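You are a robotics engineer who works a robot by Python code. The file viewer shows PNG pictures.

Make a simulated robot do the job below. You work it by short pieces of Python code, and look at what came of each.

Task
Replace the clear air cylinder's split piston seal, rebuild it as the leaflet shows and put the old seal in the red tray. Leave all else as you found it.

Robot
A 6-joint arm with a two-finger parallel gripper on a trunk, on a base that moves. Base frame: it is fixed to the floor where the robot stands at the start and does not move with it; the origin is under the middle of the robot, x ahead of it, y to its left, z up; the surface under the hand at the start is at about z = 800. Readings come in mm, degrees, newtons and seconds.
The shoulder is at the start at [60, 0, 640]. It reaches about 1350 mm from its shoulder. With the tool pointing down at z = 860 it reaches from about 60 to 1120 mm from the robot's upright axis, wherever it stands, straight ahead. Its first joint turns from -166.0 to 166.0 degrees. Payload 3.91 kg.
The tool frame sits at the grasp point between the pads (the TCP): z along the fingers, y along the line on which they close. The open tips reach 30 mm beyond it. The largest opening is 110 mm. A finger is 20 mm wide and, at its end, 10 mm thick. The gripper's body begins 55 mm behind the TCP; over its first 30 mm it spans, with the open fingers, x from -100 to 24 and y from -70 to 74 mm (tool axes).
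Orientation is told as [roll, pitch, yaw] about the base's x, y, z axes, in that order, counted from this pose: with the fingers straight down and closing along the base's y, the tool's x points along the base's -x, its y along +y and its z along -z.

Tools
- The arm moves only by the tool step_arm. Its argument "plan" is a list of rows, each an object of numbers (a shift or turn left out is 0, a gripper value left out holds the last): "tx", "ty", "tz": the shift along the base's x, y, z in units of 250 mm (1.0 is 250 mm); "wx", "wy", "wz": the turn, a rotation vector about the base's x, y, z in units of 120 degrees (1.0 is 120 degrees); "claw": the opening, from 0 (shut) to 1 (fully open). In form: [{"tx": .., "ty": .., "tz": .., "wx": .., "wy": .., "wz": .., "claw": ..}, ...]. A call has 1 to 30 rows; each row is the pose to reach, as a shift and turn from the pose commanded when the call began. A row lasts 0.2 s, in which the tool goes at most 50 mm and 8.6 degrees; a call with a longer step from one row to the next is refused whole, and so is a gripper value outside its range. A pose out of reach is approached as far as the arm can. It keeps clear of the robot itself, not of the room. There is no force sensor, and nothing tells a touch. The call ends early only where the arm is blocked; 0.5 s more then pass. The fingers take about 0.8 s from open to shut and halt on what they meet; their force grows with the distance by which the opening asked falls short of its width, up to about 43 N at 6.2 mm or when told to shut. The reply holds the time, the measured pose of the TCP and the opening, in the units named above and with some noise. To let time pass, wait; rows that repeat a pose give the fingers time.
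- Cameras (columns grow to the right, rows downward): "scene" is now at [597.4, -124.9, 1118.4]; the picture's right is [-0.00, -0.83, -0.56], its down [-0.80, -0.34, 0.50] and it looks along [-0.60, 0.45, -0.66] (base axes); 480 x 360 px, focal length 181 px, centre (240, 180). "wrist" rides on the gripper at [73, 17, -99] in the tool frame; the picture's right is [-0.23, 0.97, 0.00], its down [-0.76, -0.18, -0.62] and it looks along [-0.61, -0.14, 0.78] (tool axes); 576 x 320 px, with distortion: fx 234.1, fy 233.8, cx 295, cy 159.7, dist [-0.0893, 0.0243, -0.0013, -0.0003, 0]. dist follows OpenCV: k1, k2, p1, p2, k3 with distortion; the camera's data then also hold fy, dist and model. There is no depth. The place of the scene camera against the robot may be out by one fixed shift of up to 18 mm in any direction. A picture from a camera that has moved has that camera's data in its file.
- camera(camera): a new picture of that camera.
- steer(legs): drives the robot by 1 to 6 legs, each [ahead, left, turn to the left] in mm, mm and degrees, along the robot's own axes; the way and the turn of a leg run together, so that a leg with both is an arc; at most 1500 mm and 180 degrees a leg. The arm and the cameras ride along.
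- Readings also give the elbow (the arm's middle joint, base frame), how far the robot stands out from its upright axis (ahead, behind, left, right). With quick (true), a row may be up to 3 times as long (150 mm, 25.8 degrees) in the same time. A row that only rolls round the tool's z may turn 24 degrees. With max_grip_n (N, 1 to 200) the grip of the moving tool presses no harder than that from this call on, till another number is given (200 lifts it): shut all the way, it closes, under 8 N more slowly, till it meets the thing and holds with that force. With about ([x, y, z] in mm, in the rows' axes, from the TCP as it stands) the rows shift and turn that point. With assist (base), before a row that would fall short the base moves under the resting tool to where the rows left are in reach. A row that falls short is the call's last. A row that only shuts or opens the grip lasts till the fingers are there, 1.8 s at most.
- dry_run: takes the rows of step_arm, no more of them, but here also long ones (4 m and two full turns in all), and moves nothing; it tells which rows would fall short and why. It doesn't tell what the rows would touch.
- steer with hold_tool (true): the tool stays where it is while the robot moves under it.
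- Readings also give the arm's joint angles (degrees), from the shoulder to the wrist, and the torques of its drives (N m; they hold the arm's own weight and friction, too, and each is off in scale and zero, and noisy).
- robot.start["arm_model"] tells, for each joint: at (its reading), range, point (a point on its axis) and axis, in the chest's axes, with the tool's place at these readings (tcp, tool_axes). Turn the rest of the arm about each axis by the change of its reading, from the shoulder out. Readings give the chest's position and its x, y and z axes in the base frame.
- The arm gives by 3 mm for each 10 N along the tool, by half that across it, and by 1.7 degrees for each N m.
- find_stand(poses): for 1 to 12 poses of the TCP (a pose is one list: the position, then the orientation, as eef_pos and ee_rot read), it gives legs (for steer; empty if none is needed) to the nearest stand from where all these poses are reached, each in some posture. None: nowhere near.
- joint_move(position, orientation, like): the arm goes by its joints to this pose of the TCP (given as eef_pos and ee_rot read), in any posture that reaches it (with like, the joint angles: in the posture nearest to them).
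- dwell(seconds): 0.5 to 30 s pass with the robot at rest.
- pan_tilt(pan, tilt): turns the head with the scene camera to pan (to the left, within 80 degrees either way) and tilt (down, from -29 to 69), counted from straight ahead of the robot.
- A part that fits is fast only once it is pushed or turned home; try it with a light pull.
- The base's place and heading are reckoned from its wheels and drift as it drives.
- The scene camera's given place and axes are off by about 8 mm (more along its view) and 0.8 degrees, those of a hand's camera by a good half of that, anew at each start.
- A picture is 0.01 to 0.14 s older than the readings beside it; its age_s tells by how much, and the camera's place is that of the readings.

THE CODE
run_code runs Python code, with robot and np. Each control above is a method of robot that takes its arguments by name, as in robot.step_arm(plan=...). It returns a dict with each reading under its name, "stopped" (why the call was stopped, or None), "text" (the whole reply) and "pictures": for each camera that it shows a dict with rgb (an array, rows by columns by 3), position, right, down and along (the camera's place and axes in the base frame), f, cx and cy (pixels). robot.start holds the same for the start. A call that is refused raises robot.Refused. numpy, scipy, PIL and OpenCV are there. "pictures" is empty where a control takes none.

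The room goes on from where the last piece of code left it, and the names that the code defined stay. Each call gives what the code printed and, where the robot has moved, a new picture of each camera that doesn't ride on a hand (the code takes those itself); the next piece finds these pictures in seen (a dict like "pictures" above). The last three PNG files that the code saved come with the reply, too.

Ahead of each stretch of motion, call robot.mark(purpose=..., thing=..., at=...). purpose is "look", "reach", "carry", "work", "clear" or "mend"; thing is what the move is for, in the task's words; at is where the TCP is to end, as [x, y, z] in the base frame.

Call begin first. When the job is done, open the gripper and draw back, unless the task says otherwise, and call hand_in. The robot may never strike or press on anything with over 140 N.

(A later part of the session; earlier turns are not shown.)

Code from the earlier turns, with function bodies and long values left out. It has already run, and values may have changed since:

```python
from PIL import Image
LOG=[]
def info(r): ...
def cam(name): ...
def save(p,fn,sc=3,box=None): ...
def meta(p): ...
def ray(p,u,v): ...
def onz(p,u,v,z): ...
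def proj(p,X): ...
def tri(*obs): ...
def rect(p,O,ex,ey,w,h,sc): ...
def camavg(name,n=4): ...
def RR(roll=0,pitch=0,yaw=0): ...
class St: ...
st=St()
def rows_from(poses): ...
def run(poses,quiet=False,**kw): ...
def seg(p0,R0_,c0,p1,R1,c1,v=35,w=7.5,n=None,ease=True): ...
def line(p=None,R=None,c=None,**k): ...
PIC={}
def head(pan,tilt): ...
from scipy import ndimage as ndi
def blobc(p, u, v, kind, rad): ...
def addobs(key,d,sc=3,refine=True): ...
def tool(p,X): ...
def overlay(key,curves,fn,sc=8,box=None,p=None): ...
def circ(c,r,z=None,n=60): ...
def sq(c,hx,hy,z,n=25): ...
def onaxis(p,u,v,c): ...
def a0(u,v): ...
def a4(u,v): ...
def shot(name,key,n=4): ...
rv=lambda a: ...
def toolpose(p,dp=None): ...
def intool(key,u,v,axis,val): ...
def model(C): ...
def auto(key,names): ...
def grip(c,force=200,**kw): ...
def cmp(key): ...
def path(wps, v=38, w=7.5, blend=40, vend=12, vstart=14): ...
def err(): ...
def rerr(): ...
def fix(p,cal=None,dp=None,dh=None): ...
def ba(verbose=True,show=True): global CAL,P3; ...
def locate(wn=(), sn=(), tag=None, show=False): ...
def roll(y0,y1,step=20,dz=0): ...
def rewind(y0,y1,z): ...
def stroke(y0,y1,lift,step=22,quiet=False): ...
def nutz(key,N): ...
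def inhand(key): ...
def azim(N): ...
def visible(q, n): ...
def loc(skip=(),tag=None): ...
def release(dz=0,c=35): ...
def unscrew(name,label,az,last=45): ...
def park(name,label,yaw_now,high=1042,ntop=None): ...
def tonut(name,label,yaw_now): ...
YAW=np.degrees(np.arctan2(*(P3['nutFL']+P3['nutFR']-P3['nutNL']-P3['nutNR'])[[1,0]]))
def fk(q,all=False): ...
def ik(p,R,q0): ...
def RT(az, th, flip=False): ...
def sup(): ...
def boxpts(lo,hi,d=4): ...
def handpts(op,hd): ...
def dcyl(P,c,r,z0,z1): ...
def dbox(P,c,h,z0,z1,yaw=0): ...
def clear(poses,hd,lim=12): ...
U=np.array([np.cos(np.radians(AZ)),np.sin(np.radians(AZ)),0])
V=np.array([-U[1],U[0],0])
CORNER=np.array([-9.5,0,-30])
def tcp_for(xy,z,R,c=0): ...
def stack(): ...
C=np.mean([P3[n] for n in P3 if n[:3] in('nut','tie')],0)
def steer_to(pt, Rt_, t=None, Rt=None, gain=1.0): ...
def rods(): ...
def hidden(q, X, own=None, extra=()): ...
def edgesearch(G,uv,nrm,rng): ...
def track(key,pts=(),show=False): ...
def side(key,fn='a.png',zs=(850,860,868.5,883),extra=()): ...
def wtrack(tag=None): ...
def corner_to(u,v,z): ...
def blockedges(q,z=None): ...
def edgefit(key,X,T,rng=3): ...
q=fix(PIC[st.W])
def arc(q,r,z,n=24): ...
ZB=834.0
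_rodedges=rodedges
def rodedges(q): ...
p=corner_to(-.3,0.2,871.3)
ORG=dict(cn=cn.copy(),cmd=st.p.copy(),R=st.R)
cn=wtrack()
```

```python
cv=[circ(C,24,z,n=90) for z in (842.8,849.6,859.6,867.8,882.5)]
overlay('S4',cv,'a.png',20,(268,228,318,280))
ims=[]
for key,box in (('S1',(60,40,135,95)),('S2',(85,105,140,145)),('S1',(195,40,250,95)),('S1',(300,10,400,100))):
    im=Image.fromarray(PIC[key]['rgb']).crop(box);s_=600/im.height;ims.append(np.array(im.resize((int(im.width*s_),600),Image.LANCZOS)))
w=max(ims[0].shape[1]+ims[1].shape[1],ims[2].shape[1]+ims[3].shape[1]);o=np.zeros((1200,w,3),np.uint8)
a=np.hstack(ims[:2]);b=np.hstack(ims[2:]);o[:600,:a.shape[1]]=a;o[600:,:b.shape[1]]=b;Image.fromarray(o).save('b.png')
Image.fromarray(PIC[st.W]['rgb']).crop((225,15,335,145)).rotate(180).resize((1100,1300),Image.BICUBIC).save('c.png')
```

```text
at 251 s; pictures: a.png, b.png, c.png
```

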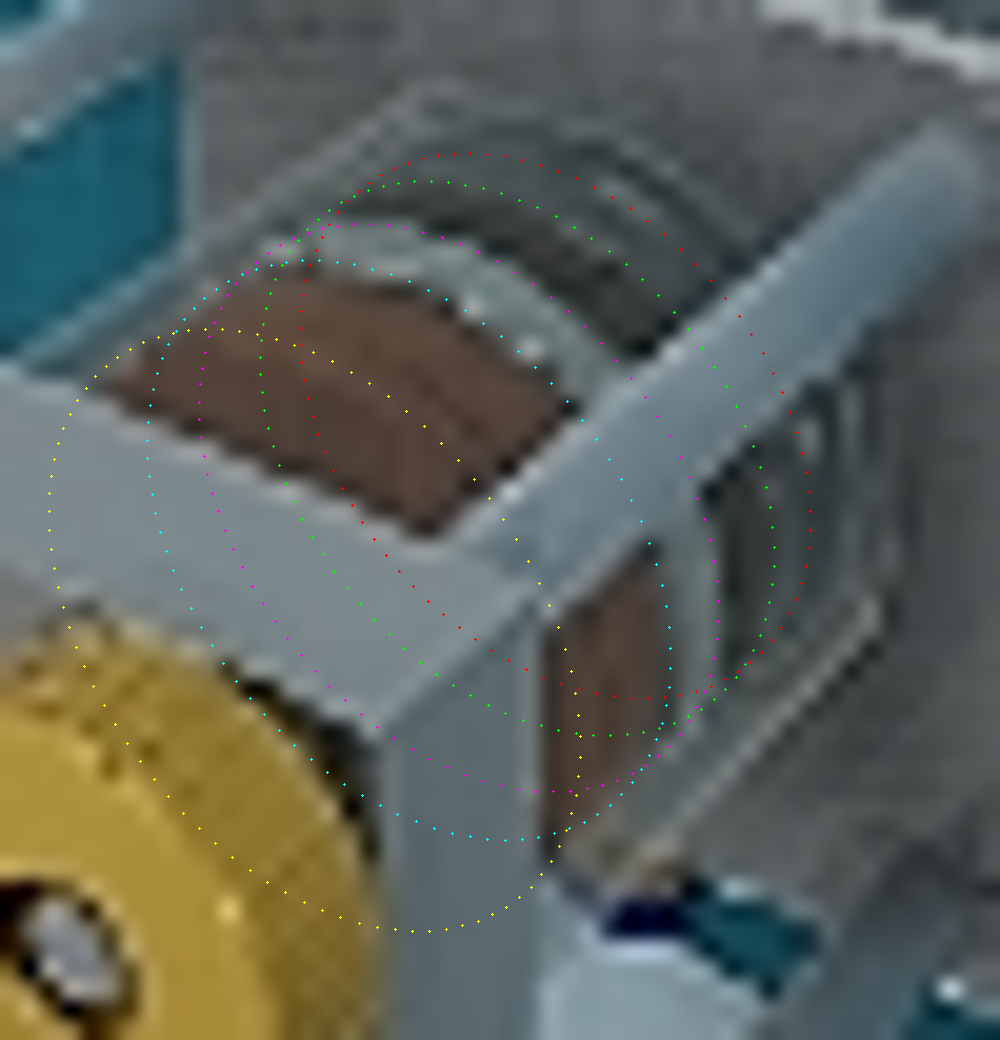

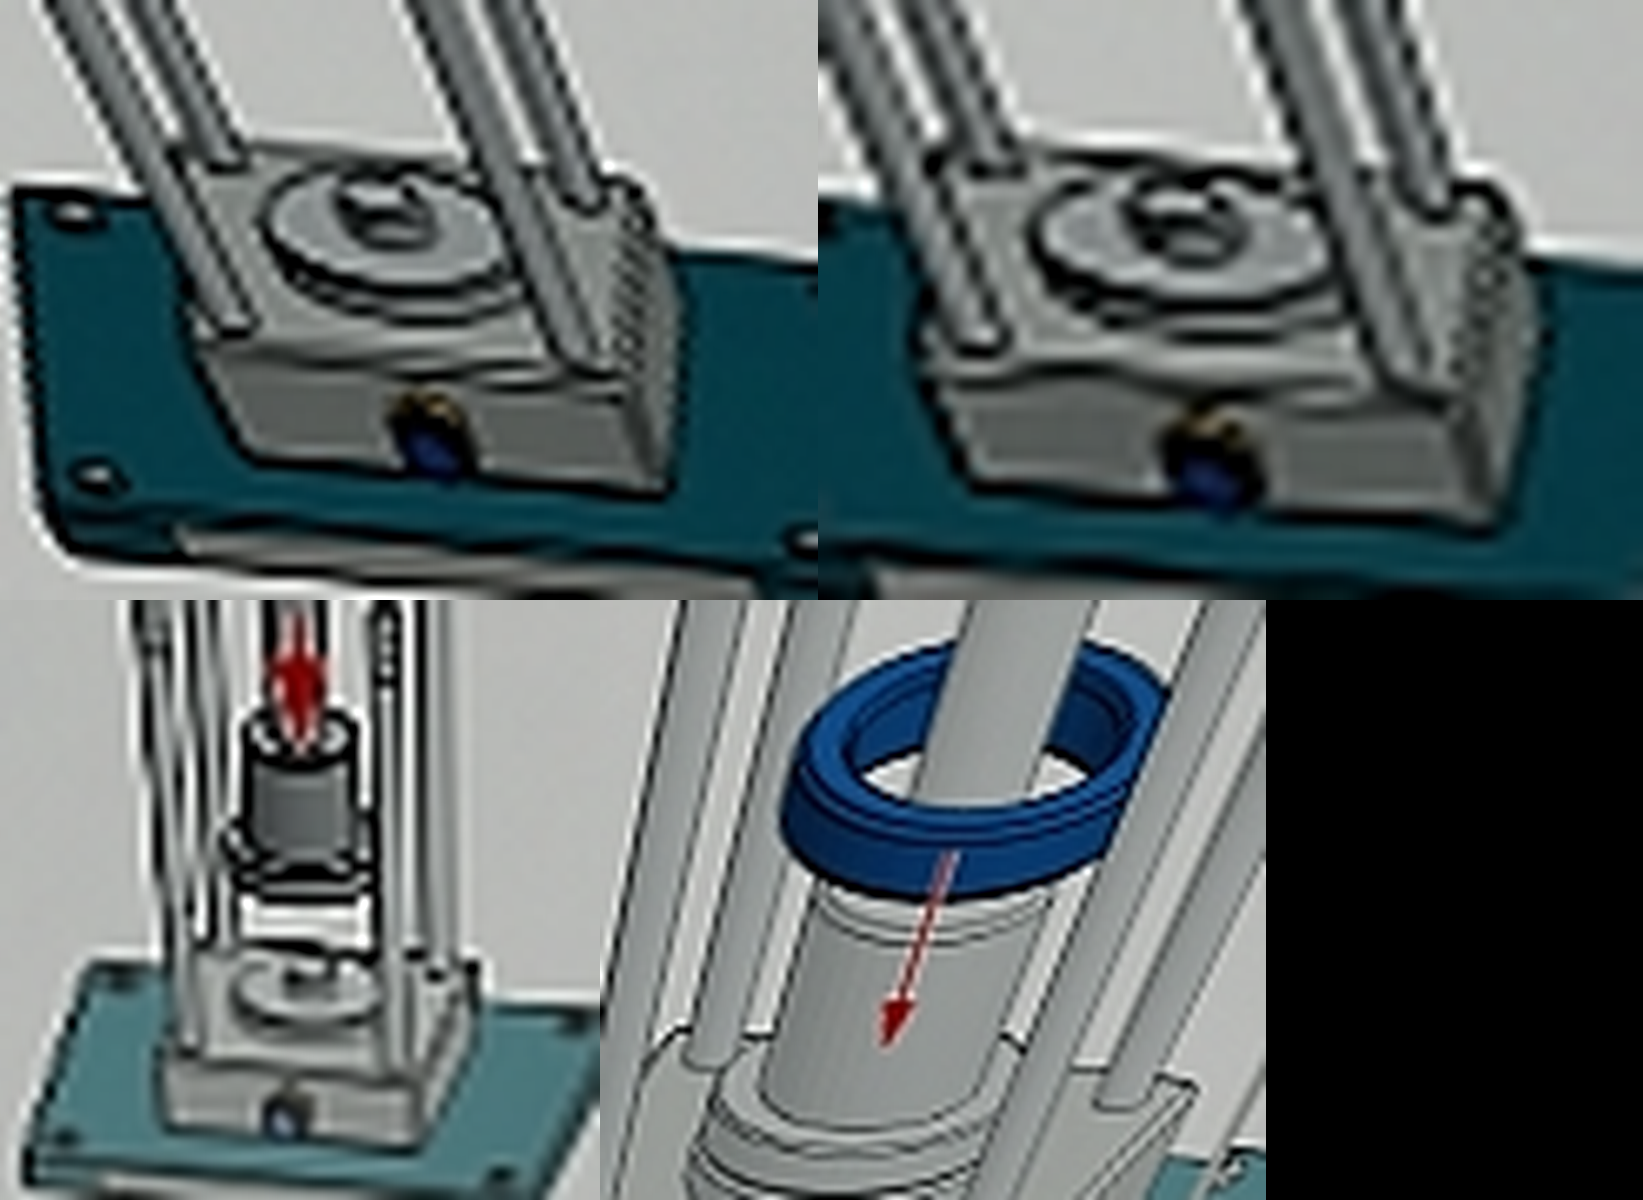

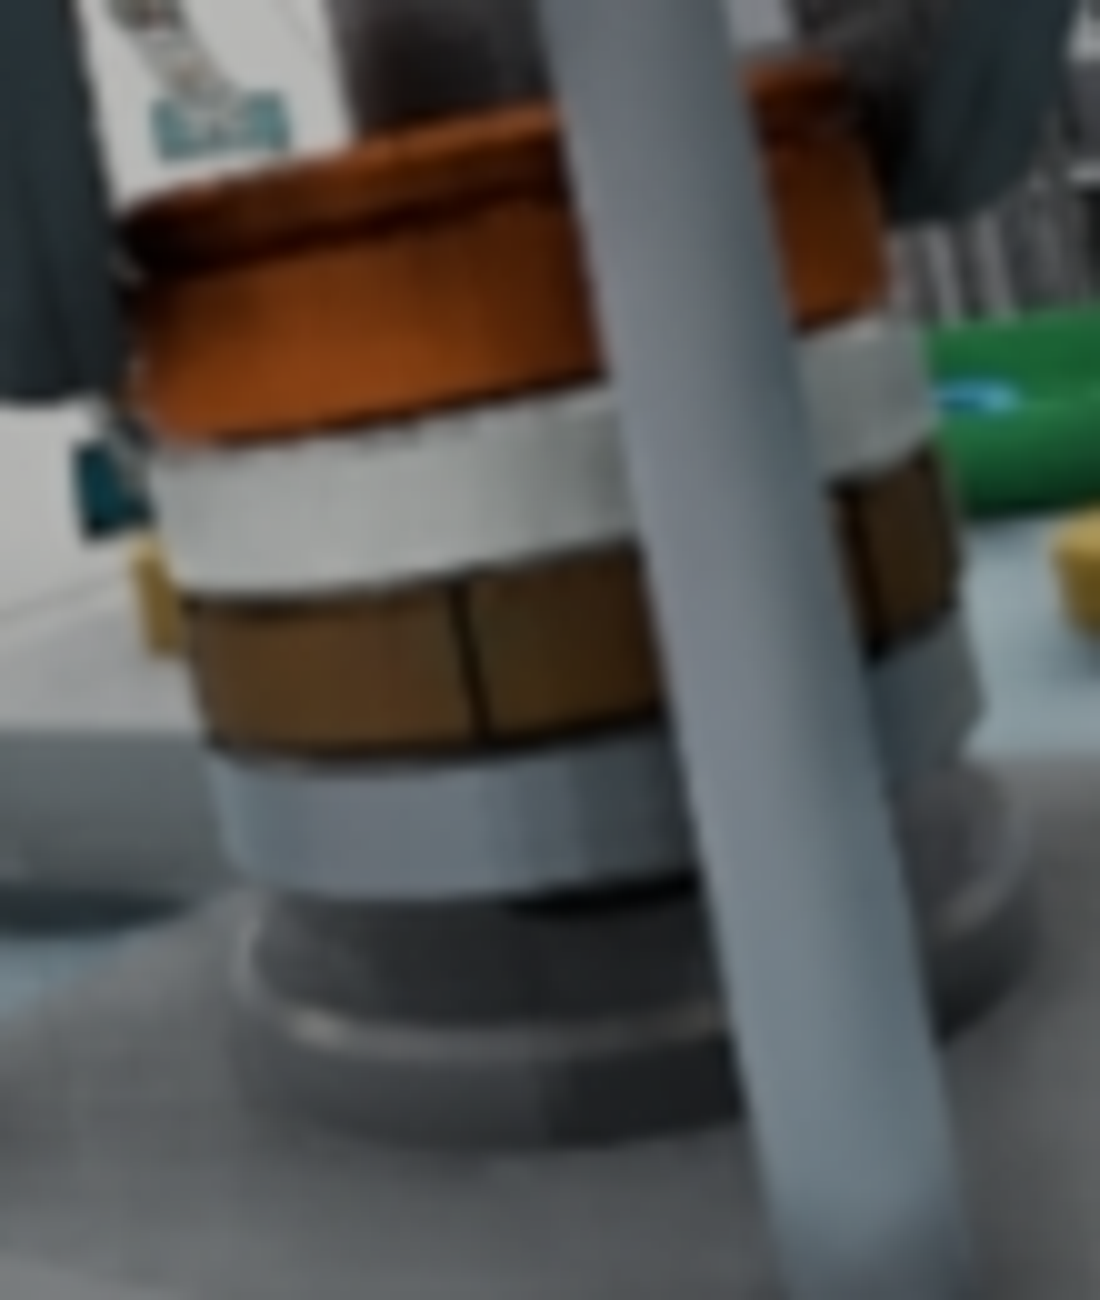

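```python
robot.mark(purpose='work',thing='piston on its base pin',at=list(ORG['cmd']))
r=run(line(ORG['cmd']+[0,0,-4],v=4)); cn=wtrack(); side(st.W,'b.png')
r=run(line(ORG['cmd']+[0,0,5.5]-2*U,v=2.5)); cn=wtrack(); side(st.W)
```

```text
cmd [452.23  57.5  887.59] [ -0.37 -59.02 -42.57] 0.0 -> meas [447.9, 57.7, 894.5] [0.1, -59.7, -42.8] open 46.9 t 251.8 
   q [-34.5, -23.8, 0.0, 140.3, -66.5, 66.6, 108.1] tau [1.53, 6.93, -1.38, -11.91, 0.92, -0.6, -0.01]
true [446.94  58.72 895.16] [  0.19 -59.73 -42.9 ] dp [-0.96  1.02  0.66] n 101 med 0.19 | corner u,v,z [ -1.3    0.28 871.84]
cmd [450.76  58.86 897.09] [ -0.37 -59.02 -42.57] 0.0 -> meas [449.4, 57.6, 896.9] [-0.7, -59.0, -42.3] open 46.9 t 253.3 
   q [-34.4, -24.0, 0.0, 139.8, -65.4, 66.8, 106.8] tau [0.39, -1.76, -1.49, -21.39, -1.63, 0.3, 0.27]
true [447.69  58.67 897.22] [ -0.53 -59.09 -42.41] dp [-1.71  1.07  0.32] n 102 med 0.2 | corner u,v,z [ -0.98   0.56 873.66]
at 253 s; pictures: scene, b.png, a.png
```

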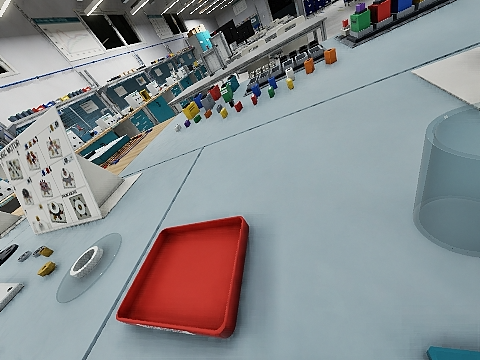

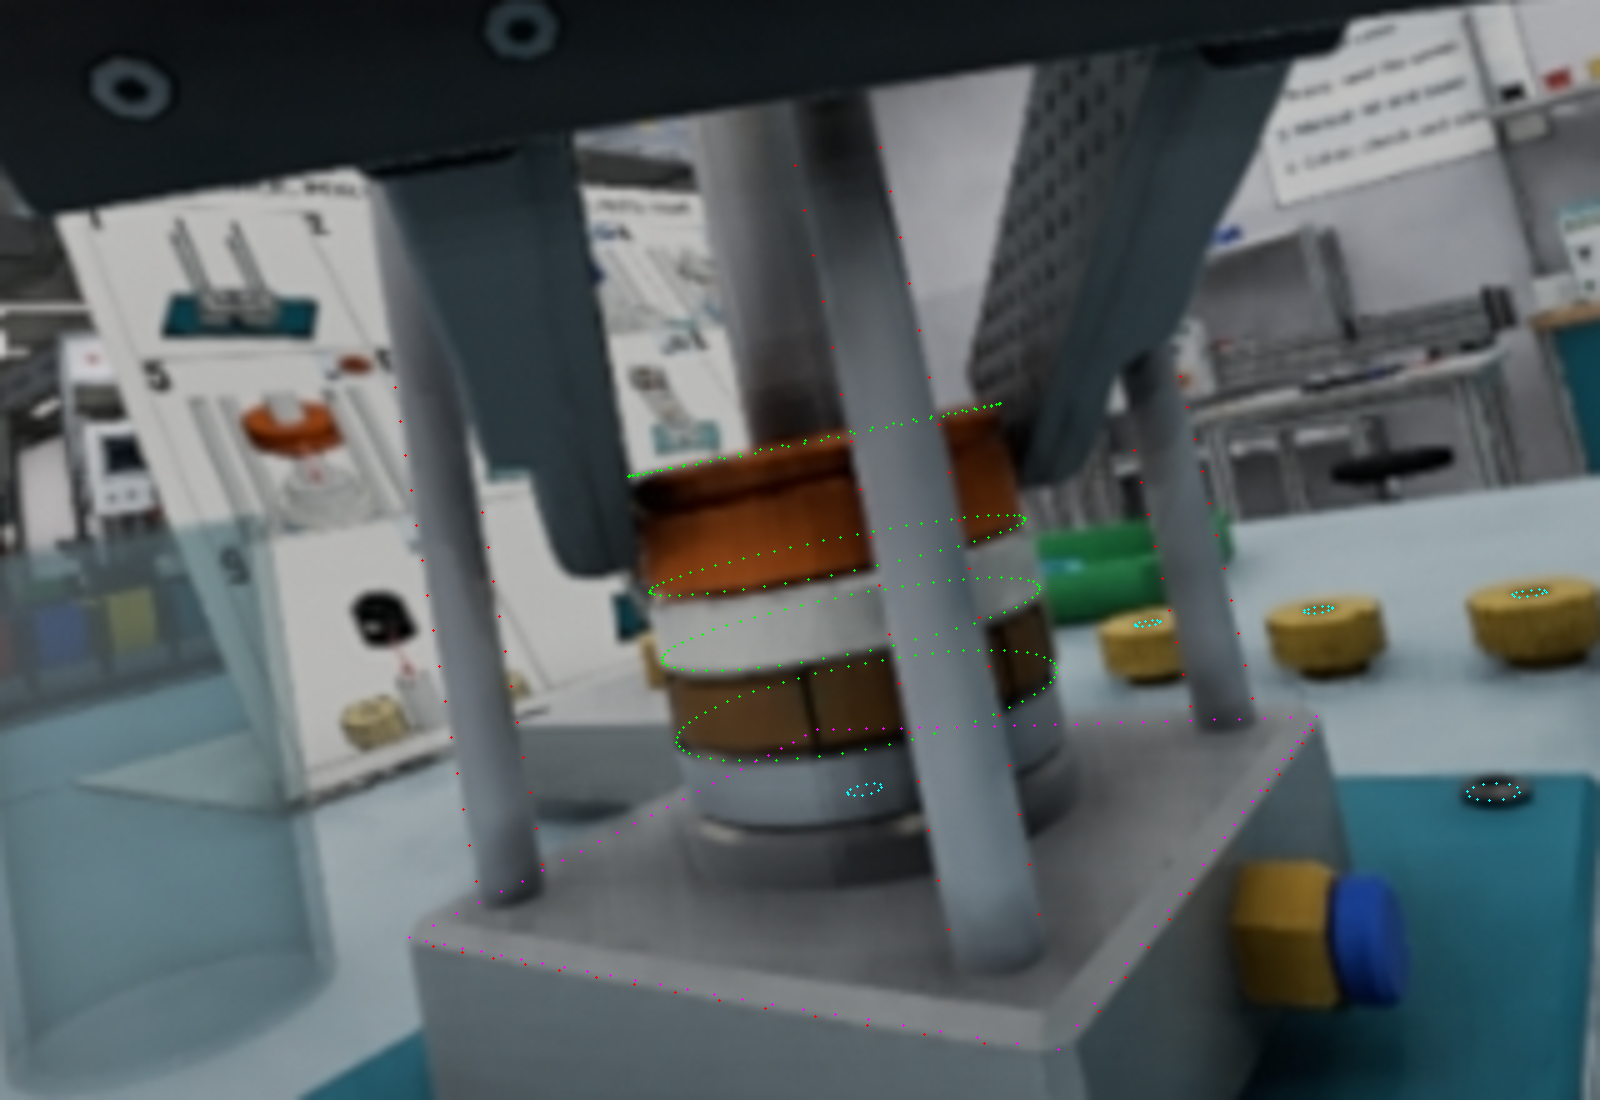

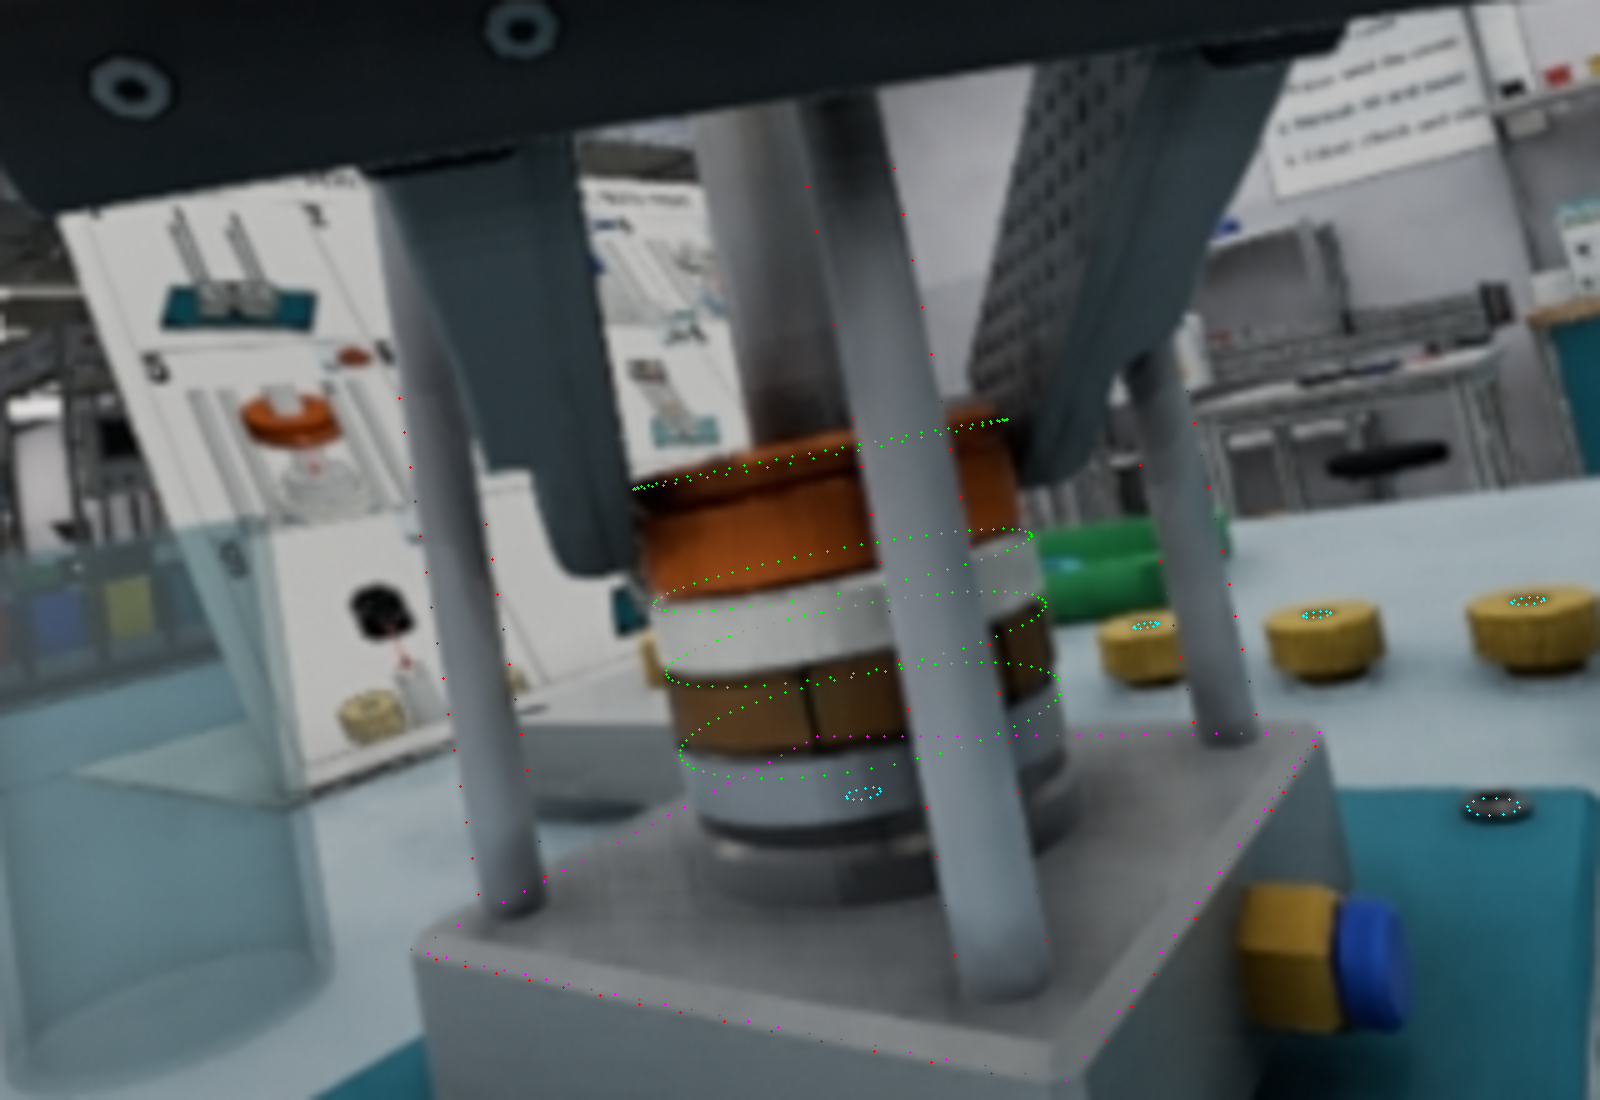

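```python
robot.mark(purpose='work',thing='orange piston cap',at=list(ORG['cmd']+[0,0,7]))
b=ORG['cmd']-1.0*U
ps=[(b+[0,0,1.5],st.R,0),(b+[0,0,.5]-2*V,st.R,0),(b+[0,0,.5]-4*V,st.R,0),(b+[0,0,.5]-5.5*V,st.R,0)]
r=run(ps); cn=wtrack(); side(st.W,'b.png')
r=run(line(b+[0,0,6.5]-5.5*V-1*U,v=2)); cn=wtrack(); side(st.W)
```

```text
cmd [447.76  54.14 892.09] [ -0.37 -59.02 -42.57] 0 -> meas [448.3, 57.2, 894.7] [0.0, -59.3, -42.4] open 46.9 t 254.3 
   q [-34.4, -24.2, 0.0, 140.3, -66.0, 66.4, 107.5] tau [4.08, -0.91, -1.4, -15.24, 0.02, 2.79, 0.08]
true [446.6   58.48 895.57] [  0.   -59.33 -42.63] dp [-1.7   1.28  0.87] n 102 med 0.17 | corner u,v,z [ -1.55  -0.13 872.1 ]
cmd [447.03  54.82 898.09] [ -0.37 -59.02 -42.57] 0.0 -> meas [446.4, 55.8, 898.2] [1.4, -58.7, -43.3] open 46.9 t 255.5 
   q [-34.1, -24.8, 0.0, 140.1, -65.5, 65.7, 107.0] tau [4.45, -4.79, -1.95, -20.04, -1.43, 3.69, -0.32]
true [446.3   57.32 897.55] [  1.49 -58.76 -43.49] dp [-0.1   1.52 -0.65] n 106 med 0.2 | corner u,v,z [ -1.22  -0.71 873.88]
at 255 s; pictures: scene, b.png, a.png
```

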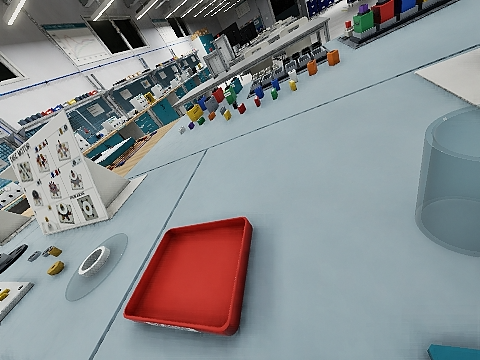

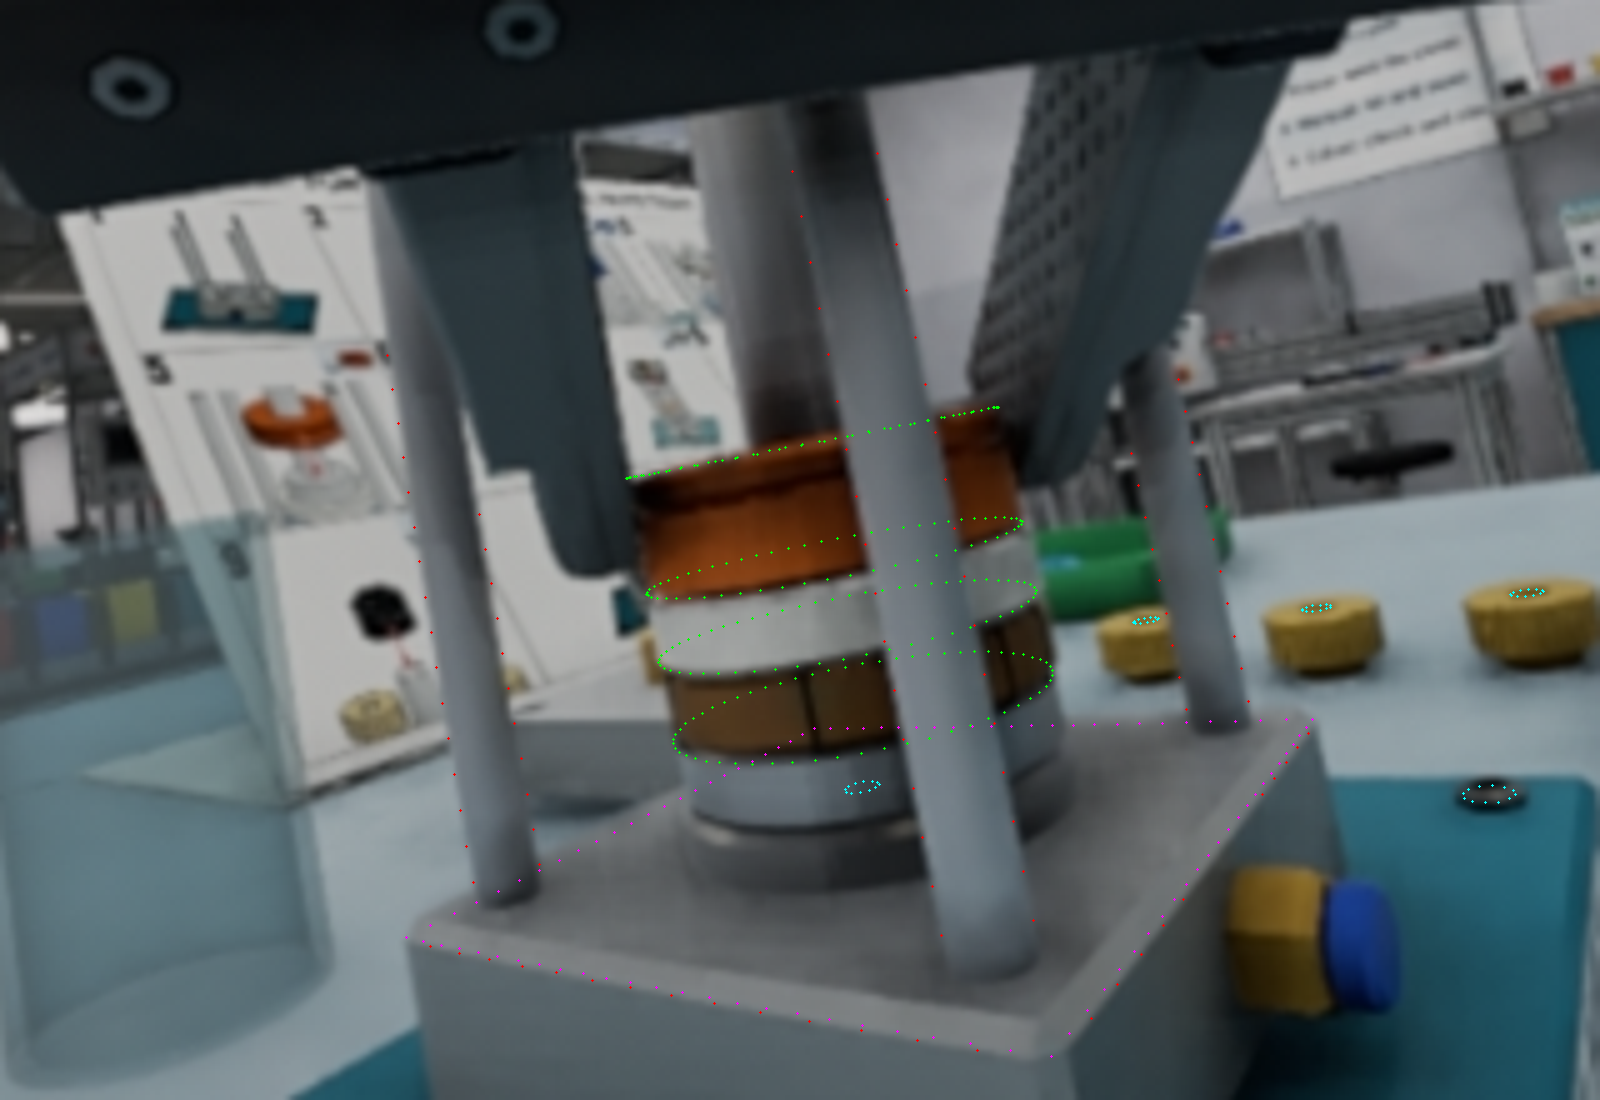

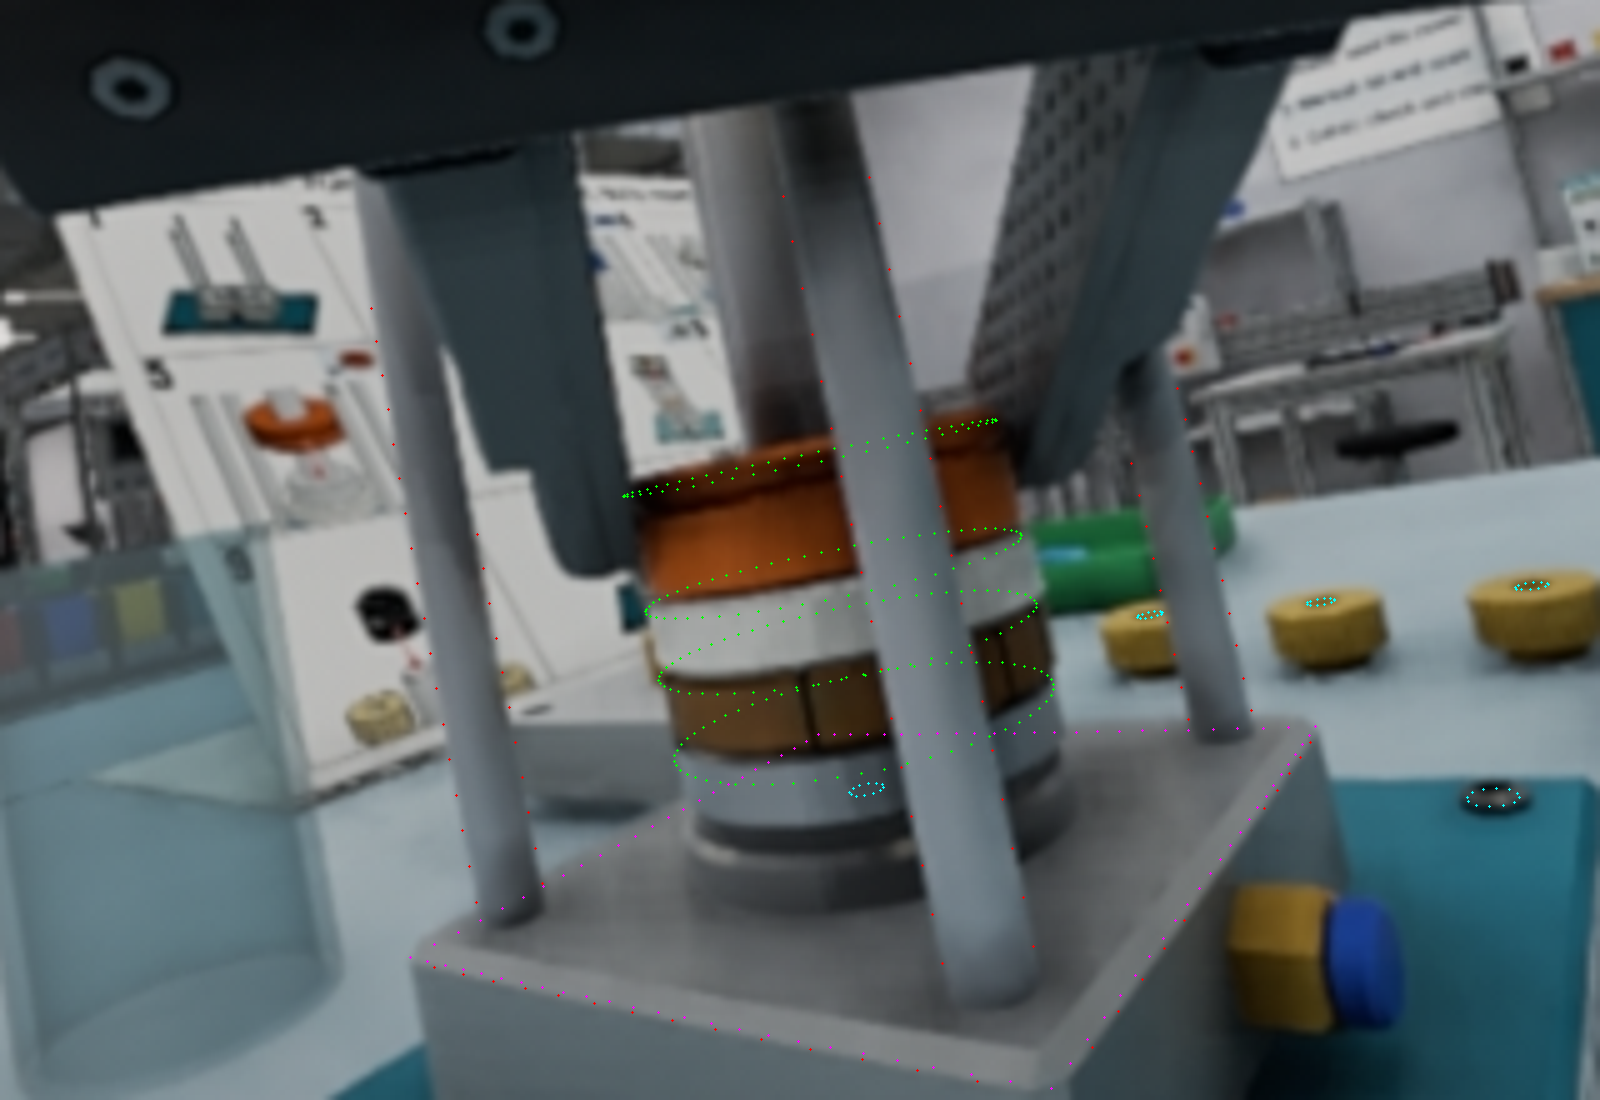

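```python
IDX=[0,1,3,4,5,6]
def jac(q,pt):
    q=np.array(q,float);P,M=fk(q);loc_=M.inv().apply(pt-P);J=[]
    for i in IDX:
        q2=q.copy();q2[i]+=.01;P2,M2=fk(q2);J.append(np.r_[(P2+M2.apply(loc_)-pt)/1000,(M2*M.inv()).as_rotvec()]/np.radians(.01))
    return np.array(J).T
def wrench(r,base,off=CORNER):
    # force that the hand puts on the thing, at the finger corner
    q=r['joint angles'];P,M=fk(q);J=jac(q,P+M.apply(off));d=(np.array(r['joint torques'])-base)[IDX]
    sg=np.array([.6,.6,.6,.2,.15,.08]);A=np.r_[J.T/sg[:,None],np.c_[np.zeros((3,3)),np.eye(3)/.6]]
    w=np.linalg.lstsq(A,np.r_[d/sg,0,0,0],rcond=None)[0];return w
base=np.array([0,-.1,0,-19.6,-.78,.04,.07])
for p,R,c,r in LOG[-8:]:
    w=wrench(r,base);print(r['clock'],'F u,v,z',np.array([w[:3]@U,w[:3]@V,w[2]]),'M',np.array([w[3:]@U,w[3:]@V,w[5]]))
```

```text
247.2 F u,v,z [ 0.34 -0.27  0.86] M [-0.02  0.14  0.05]
248.4 F u,v,z [-0.42  0.29 -0.76] M [ 0.01 -0.12 -0.05]
249.4 F u,v,z [ 5.58 -0.57 -5.5 ] M [ 0.05 -0.12 -0.09]
250.6 F u,v,z [4.24 1.26 2.74] M [ 0.07 -0.51 -0.47]
251.8 F u,v,z [  6.5    2.39 -15.69] M [-0.34 -0.27 -0.38]
253.3 F u,v,z [ 1.05 -0.77  3.19] M [ 0.28 -0.24  0.08]
254.3 F u,v,z [  3.42 -10.    -2.5 ] M [-0.16 -0.05 -0.48]
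255.5 F u,v,z [  2.99 -12.24   7.7 ] M [-0.46  0.29 -0.24]
at 255 s; pictures: none, as the robot has not moved
```

```python
def force(r=None,b=None):
    w=wrench(r or st.last,base if b is None else b);print('   F u,v,z',np.array([w[:3]@U,w[:3]@V,w[2]]),'M',np.array([w[3:]@U,w[3:]@V,w[5]]))
Rw=rv(-2.2*U)*ORG['R']; sh=ORG['R'].apply(CORNER)-Rw.apply(CORNER)
b=ORG['cmd']-1.8*U
ps=[(b+[0,0,2]-5.5*V,ORG['R'],0),(b+[0,0,0]-6*V,ORG['R'],0)]+seg(b-6*V,ORG['R'],0,b+[0,0,1]-11.5*V+sh,Rw,0,n=3)
r=run(ps); cn=wtrack(); force(); side(st.W,'b.png')
r=run(line(st.p+[0,0,7],v=2)); cn=wtrack(); force(); side(st.W)
```

```text
cmd [443.72  50.94 892.57] [ -4.64 -58.95 -38.91] 0.0 -> meas [447.2, 56.8, 895.7] [-0.5, -59.2, -41.3] open 47.0 t 256.9 
   q [-34.3, -24.8, 0.0, 140.5, -66.0, 65.9, 106.5] tau [8.28, -6.17, -1.81, -8.33, 1.45, 6.73, -0.34]
true [445.88  57.54 895.97] [ -0.17 -59.33 -41.65] dp [-1.32  0.74  0.27] n 103 med 0.2 | corner u,v,z [ -1.45  -1.04 872.49]
   F u,v,z [  0.49 -30.93  -2.66] M [-0.05  0.07  0.15]
cmd [443.72  50.94 899.57] [ -4.64 -58.95 -38.91] 0.0 -> meas [442.9, 50.6, 902.2] [-2.5, -59.1, -40.3] open 47.0 t 258.1 
   q [-34.1, -25.1, 0.0, 139.9, -65.2, 67.2, 104.8] tau [2.2, 0.26, -1.13, -14.92, 0.04, 2.11, -0.39]
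true [441.9   51.79 902.66] [ -2.4  -59.1  -40.35] dp [-1.    1.19  0.46] n 108 med 0.24 | corner u,v,z [ -0.56  -8.66 879.11]
   F u,v,z [ 0.46 -7.39 -3.56] M [-0.6  -0.15 -0.25]
at 258 s; pictures: scene, b.png, a.png
```

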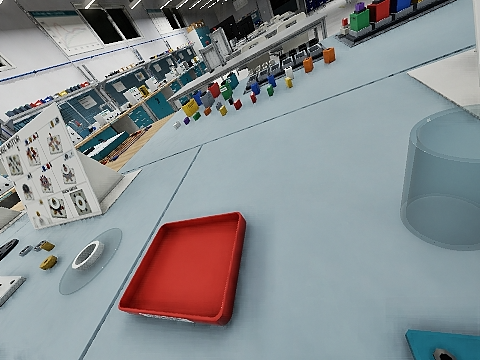

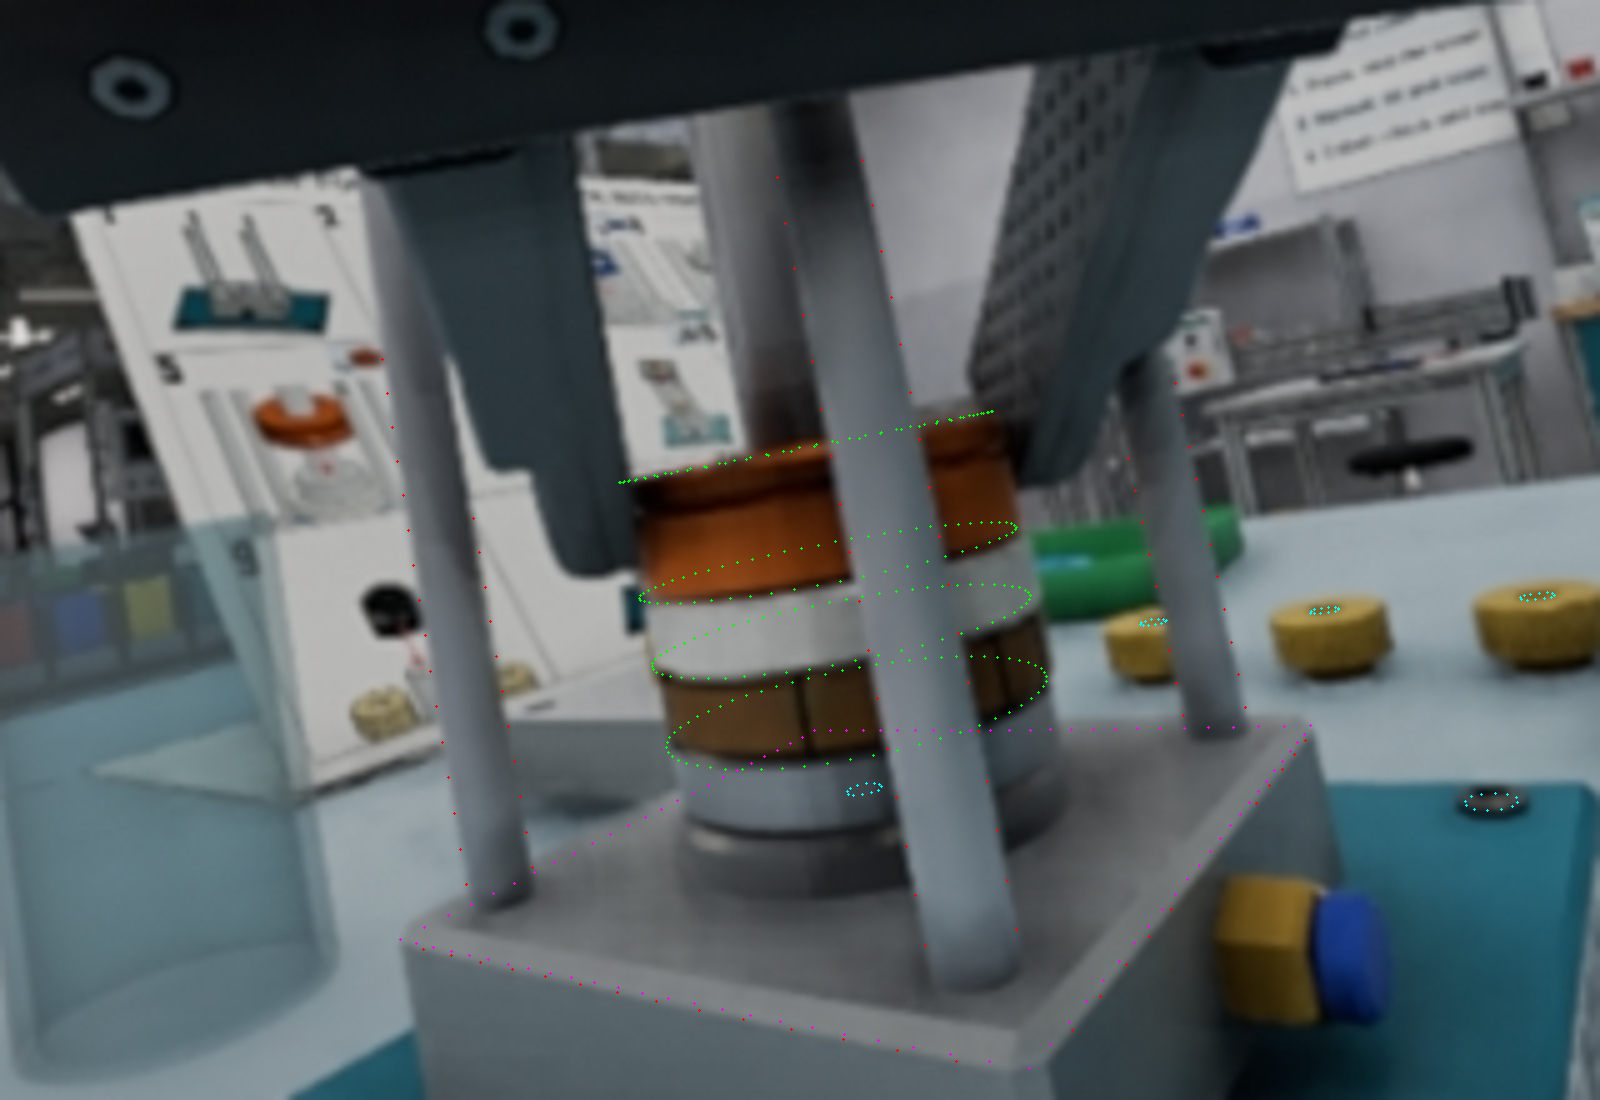

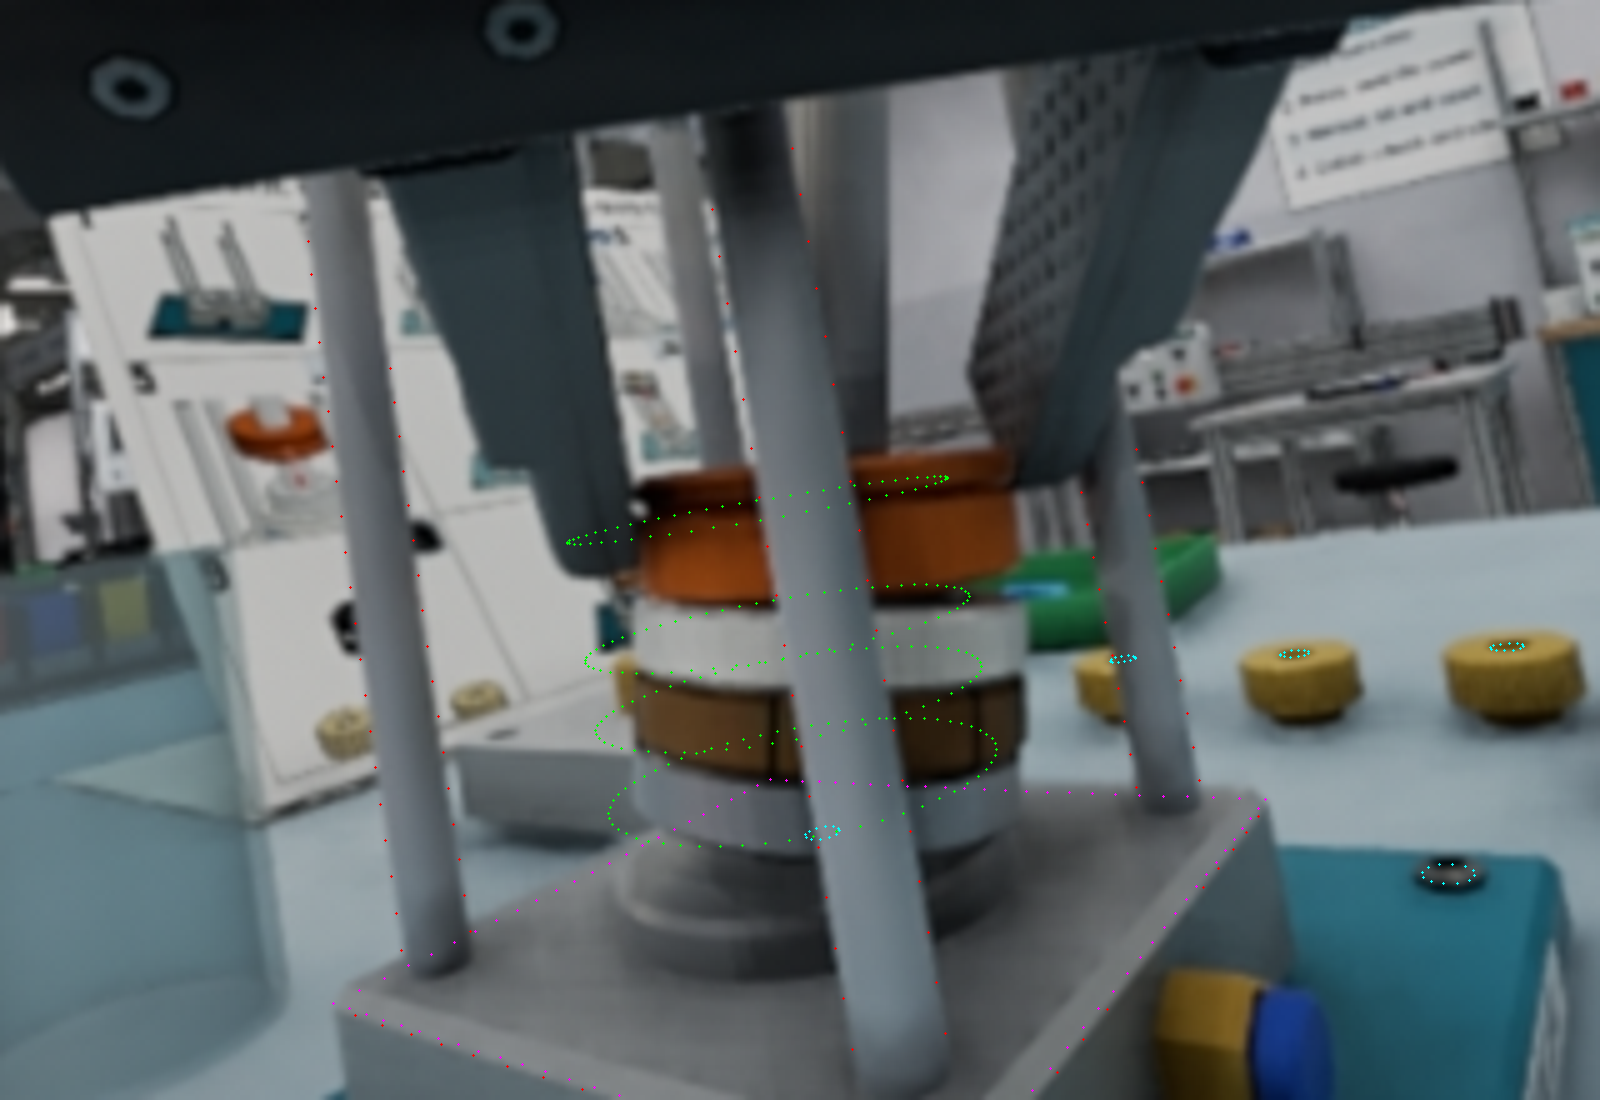

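```python
robot.mark(purpose='mend',thing='piston and orange cap',at=list(b+[0,0,6]))
r=run(line(b+[0,0,6]+0.8*V,ORG['R'],n=6)); cn=wtrack(); force(); side(st.W)
```

```text
cmd [451.45  59.31 897.59] [ -0.37 -59.02 -42.57] 0.0 -> meas [449.3, 58.4, 900.6] [-1.6, -59.0, -41.6] open 47.0 t 259.8 
   q [-34.5, -23.8, 0.0, 139.4, -65.2, 67.5, 106.3] tau [-0.35, 1.95, -1.53, -19.77, -0.79, -1.16, 0.36]
true [447.53  59.11 900.45] [ -1.6  -59.02 -41.66] dp [-1.77  0.71 -0.15] n 106 med 0.19 | corner u,v,z [ -1.42   0.48 876.87]
   F u,v,z [ 2.73  4.68 -3.08] M [ 0.24 -0.03 -0.06]
at 260 s; pictures: scene, a.png
```

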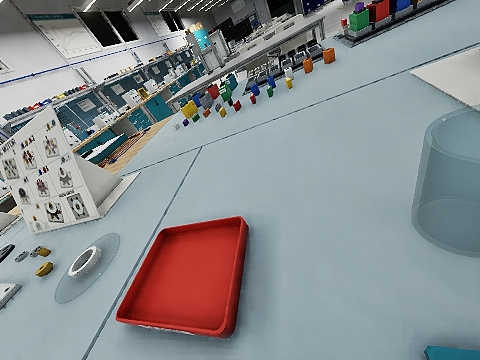

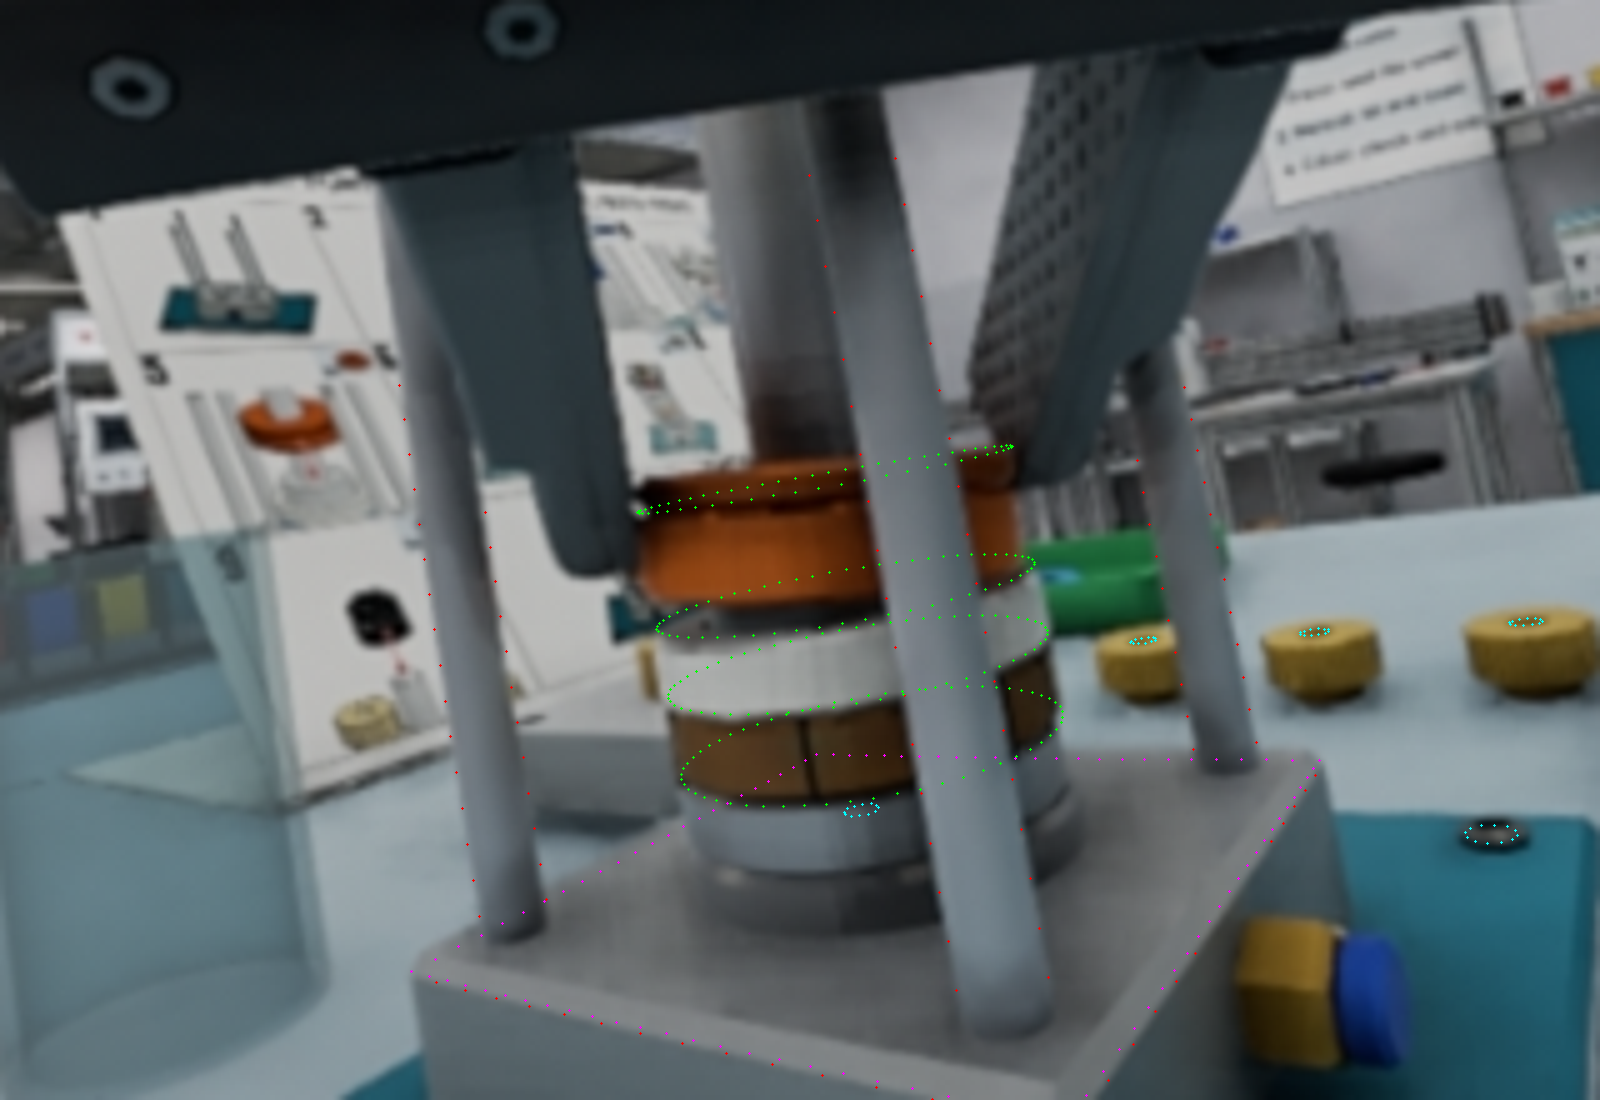

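```python
robot.mark(purpose='carry',thing='orange piston cap',at=[360,205,828])
HELD=True
r=run(line(st.p+[0,0,20]-1.2*U-0.8*V,v=4)); cn=wtrack(); force(); side(st.W)
```

```text
cmd [450.02  59.54 917.59] [ -0.37 -59.02 -42.57] 0.0 -> meas [448.5, 59.4, 920.4] [-0.6, -58.8, -42.3] open 46.9 t 261.4 
   q [-34.7, -24.8, 0.0, 137.8, -64.2, 68.2, 104.2] tau [-0.28, 0.03, -1.57, -20.24, -0.94, 0.09, 0.1]
true [447.1   60.28 919.37] [ -0.41 -58.8  -42.58] dp [-1.4   0.88 -1.03] n 110 med 0.23 | corner u,v,z [ -2.62   1.34 895.7 ]
   F u,v,z [-0.47  0.98  0.76] M [-0.1  -0.09 -0.2 ]
at 261 s; pictures: scene, a.png
```

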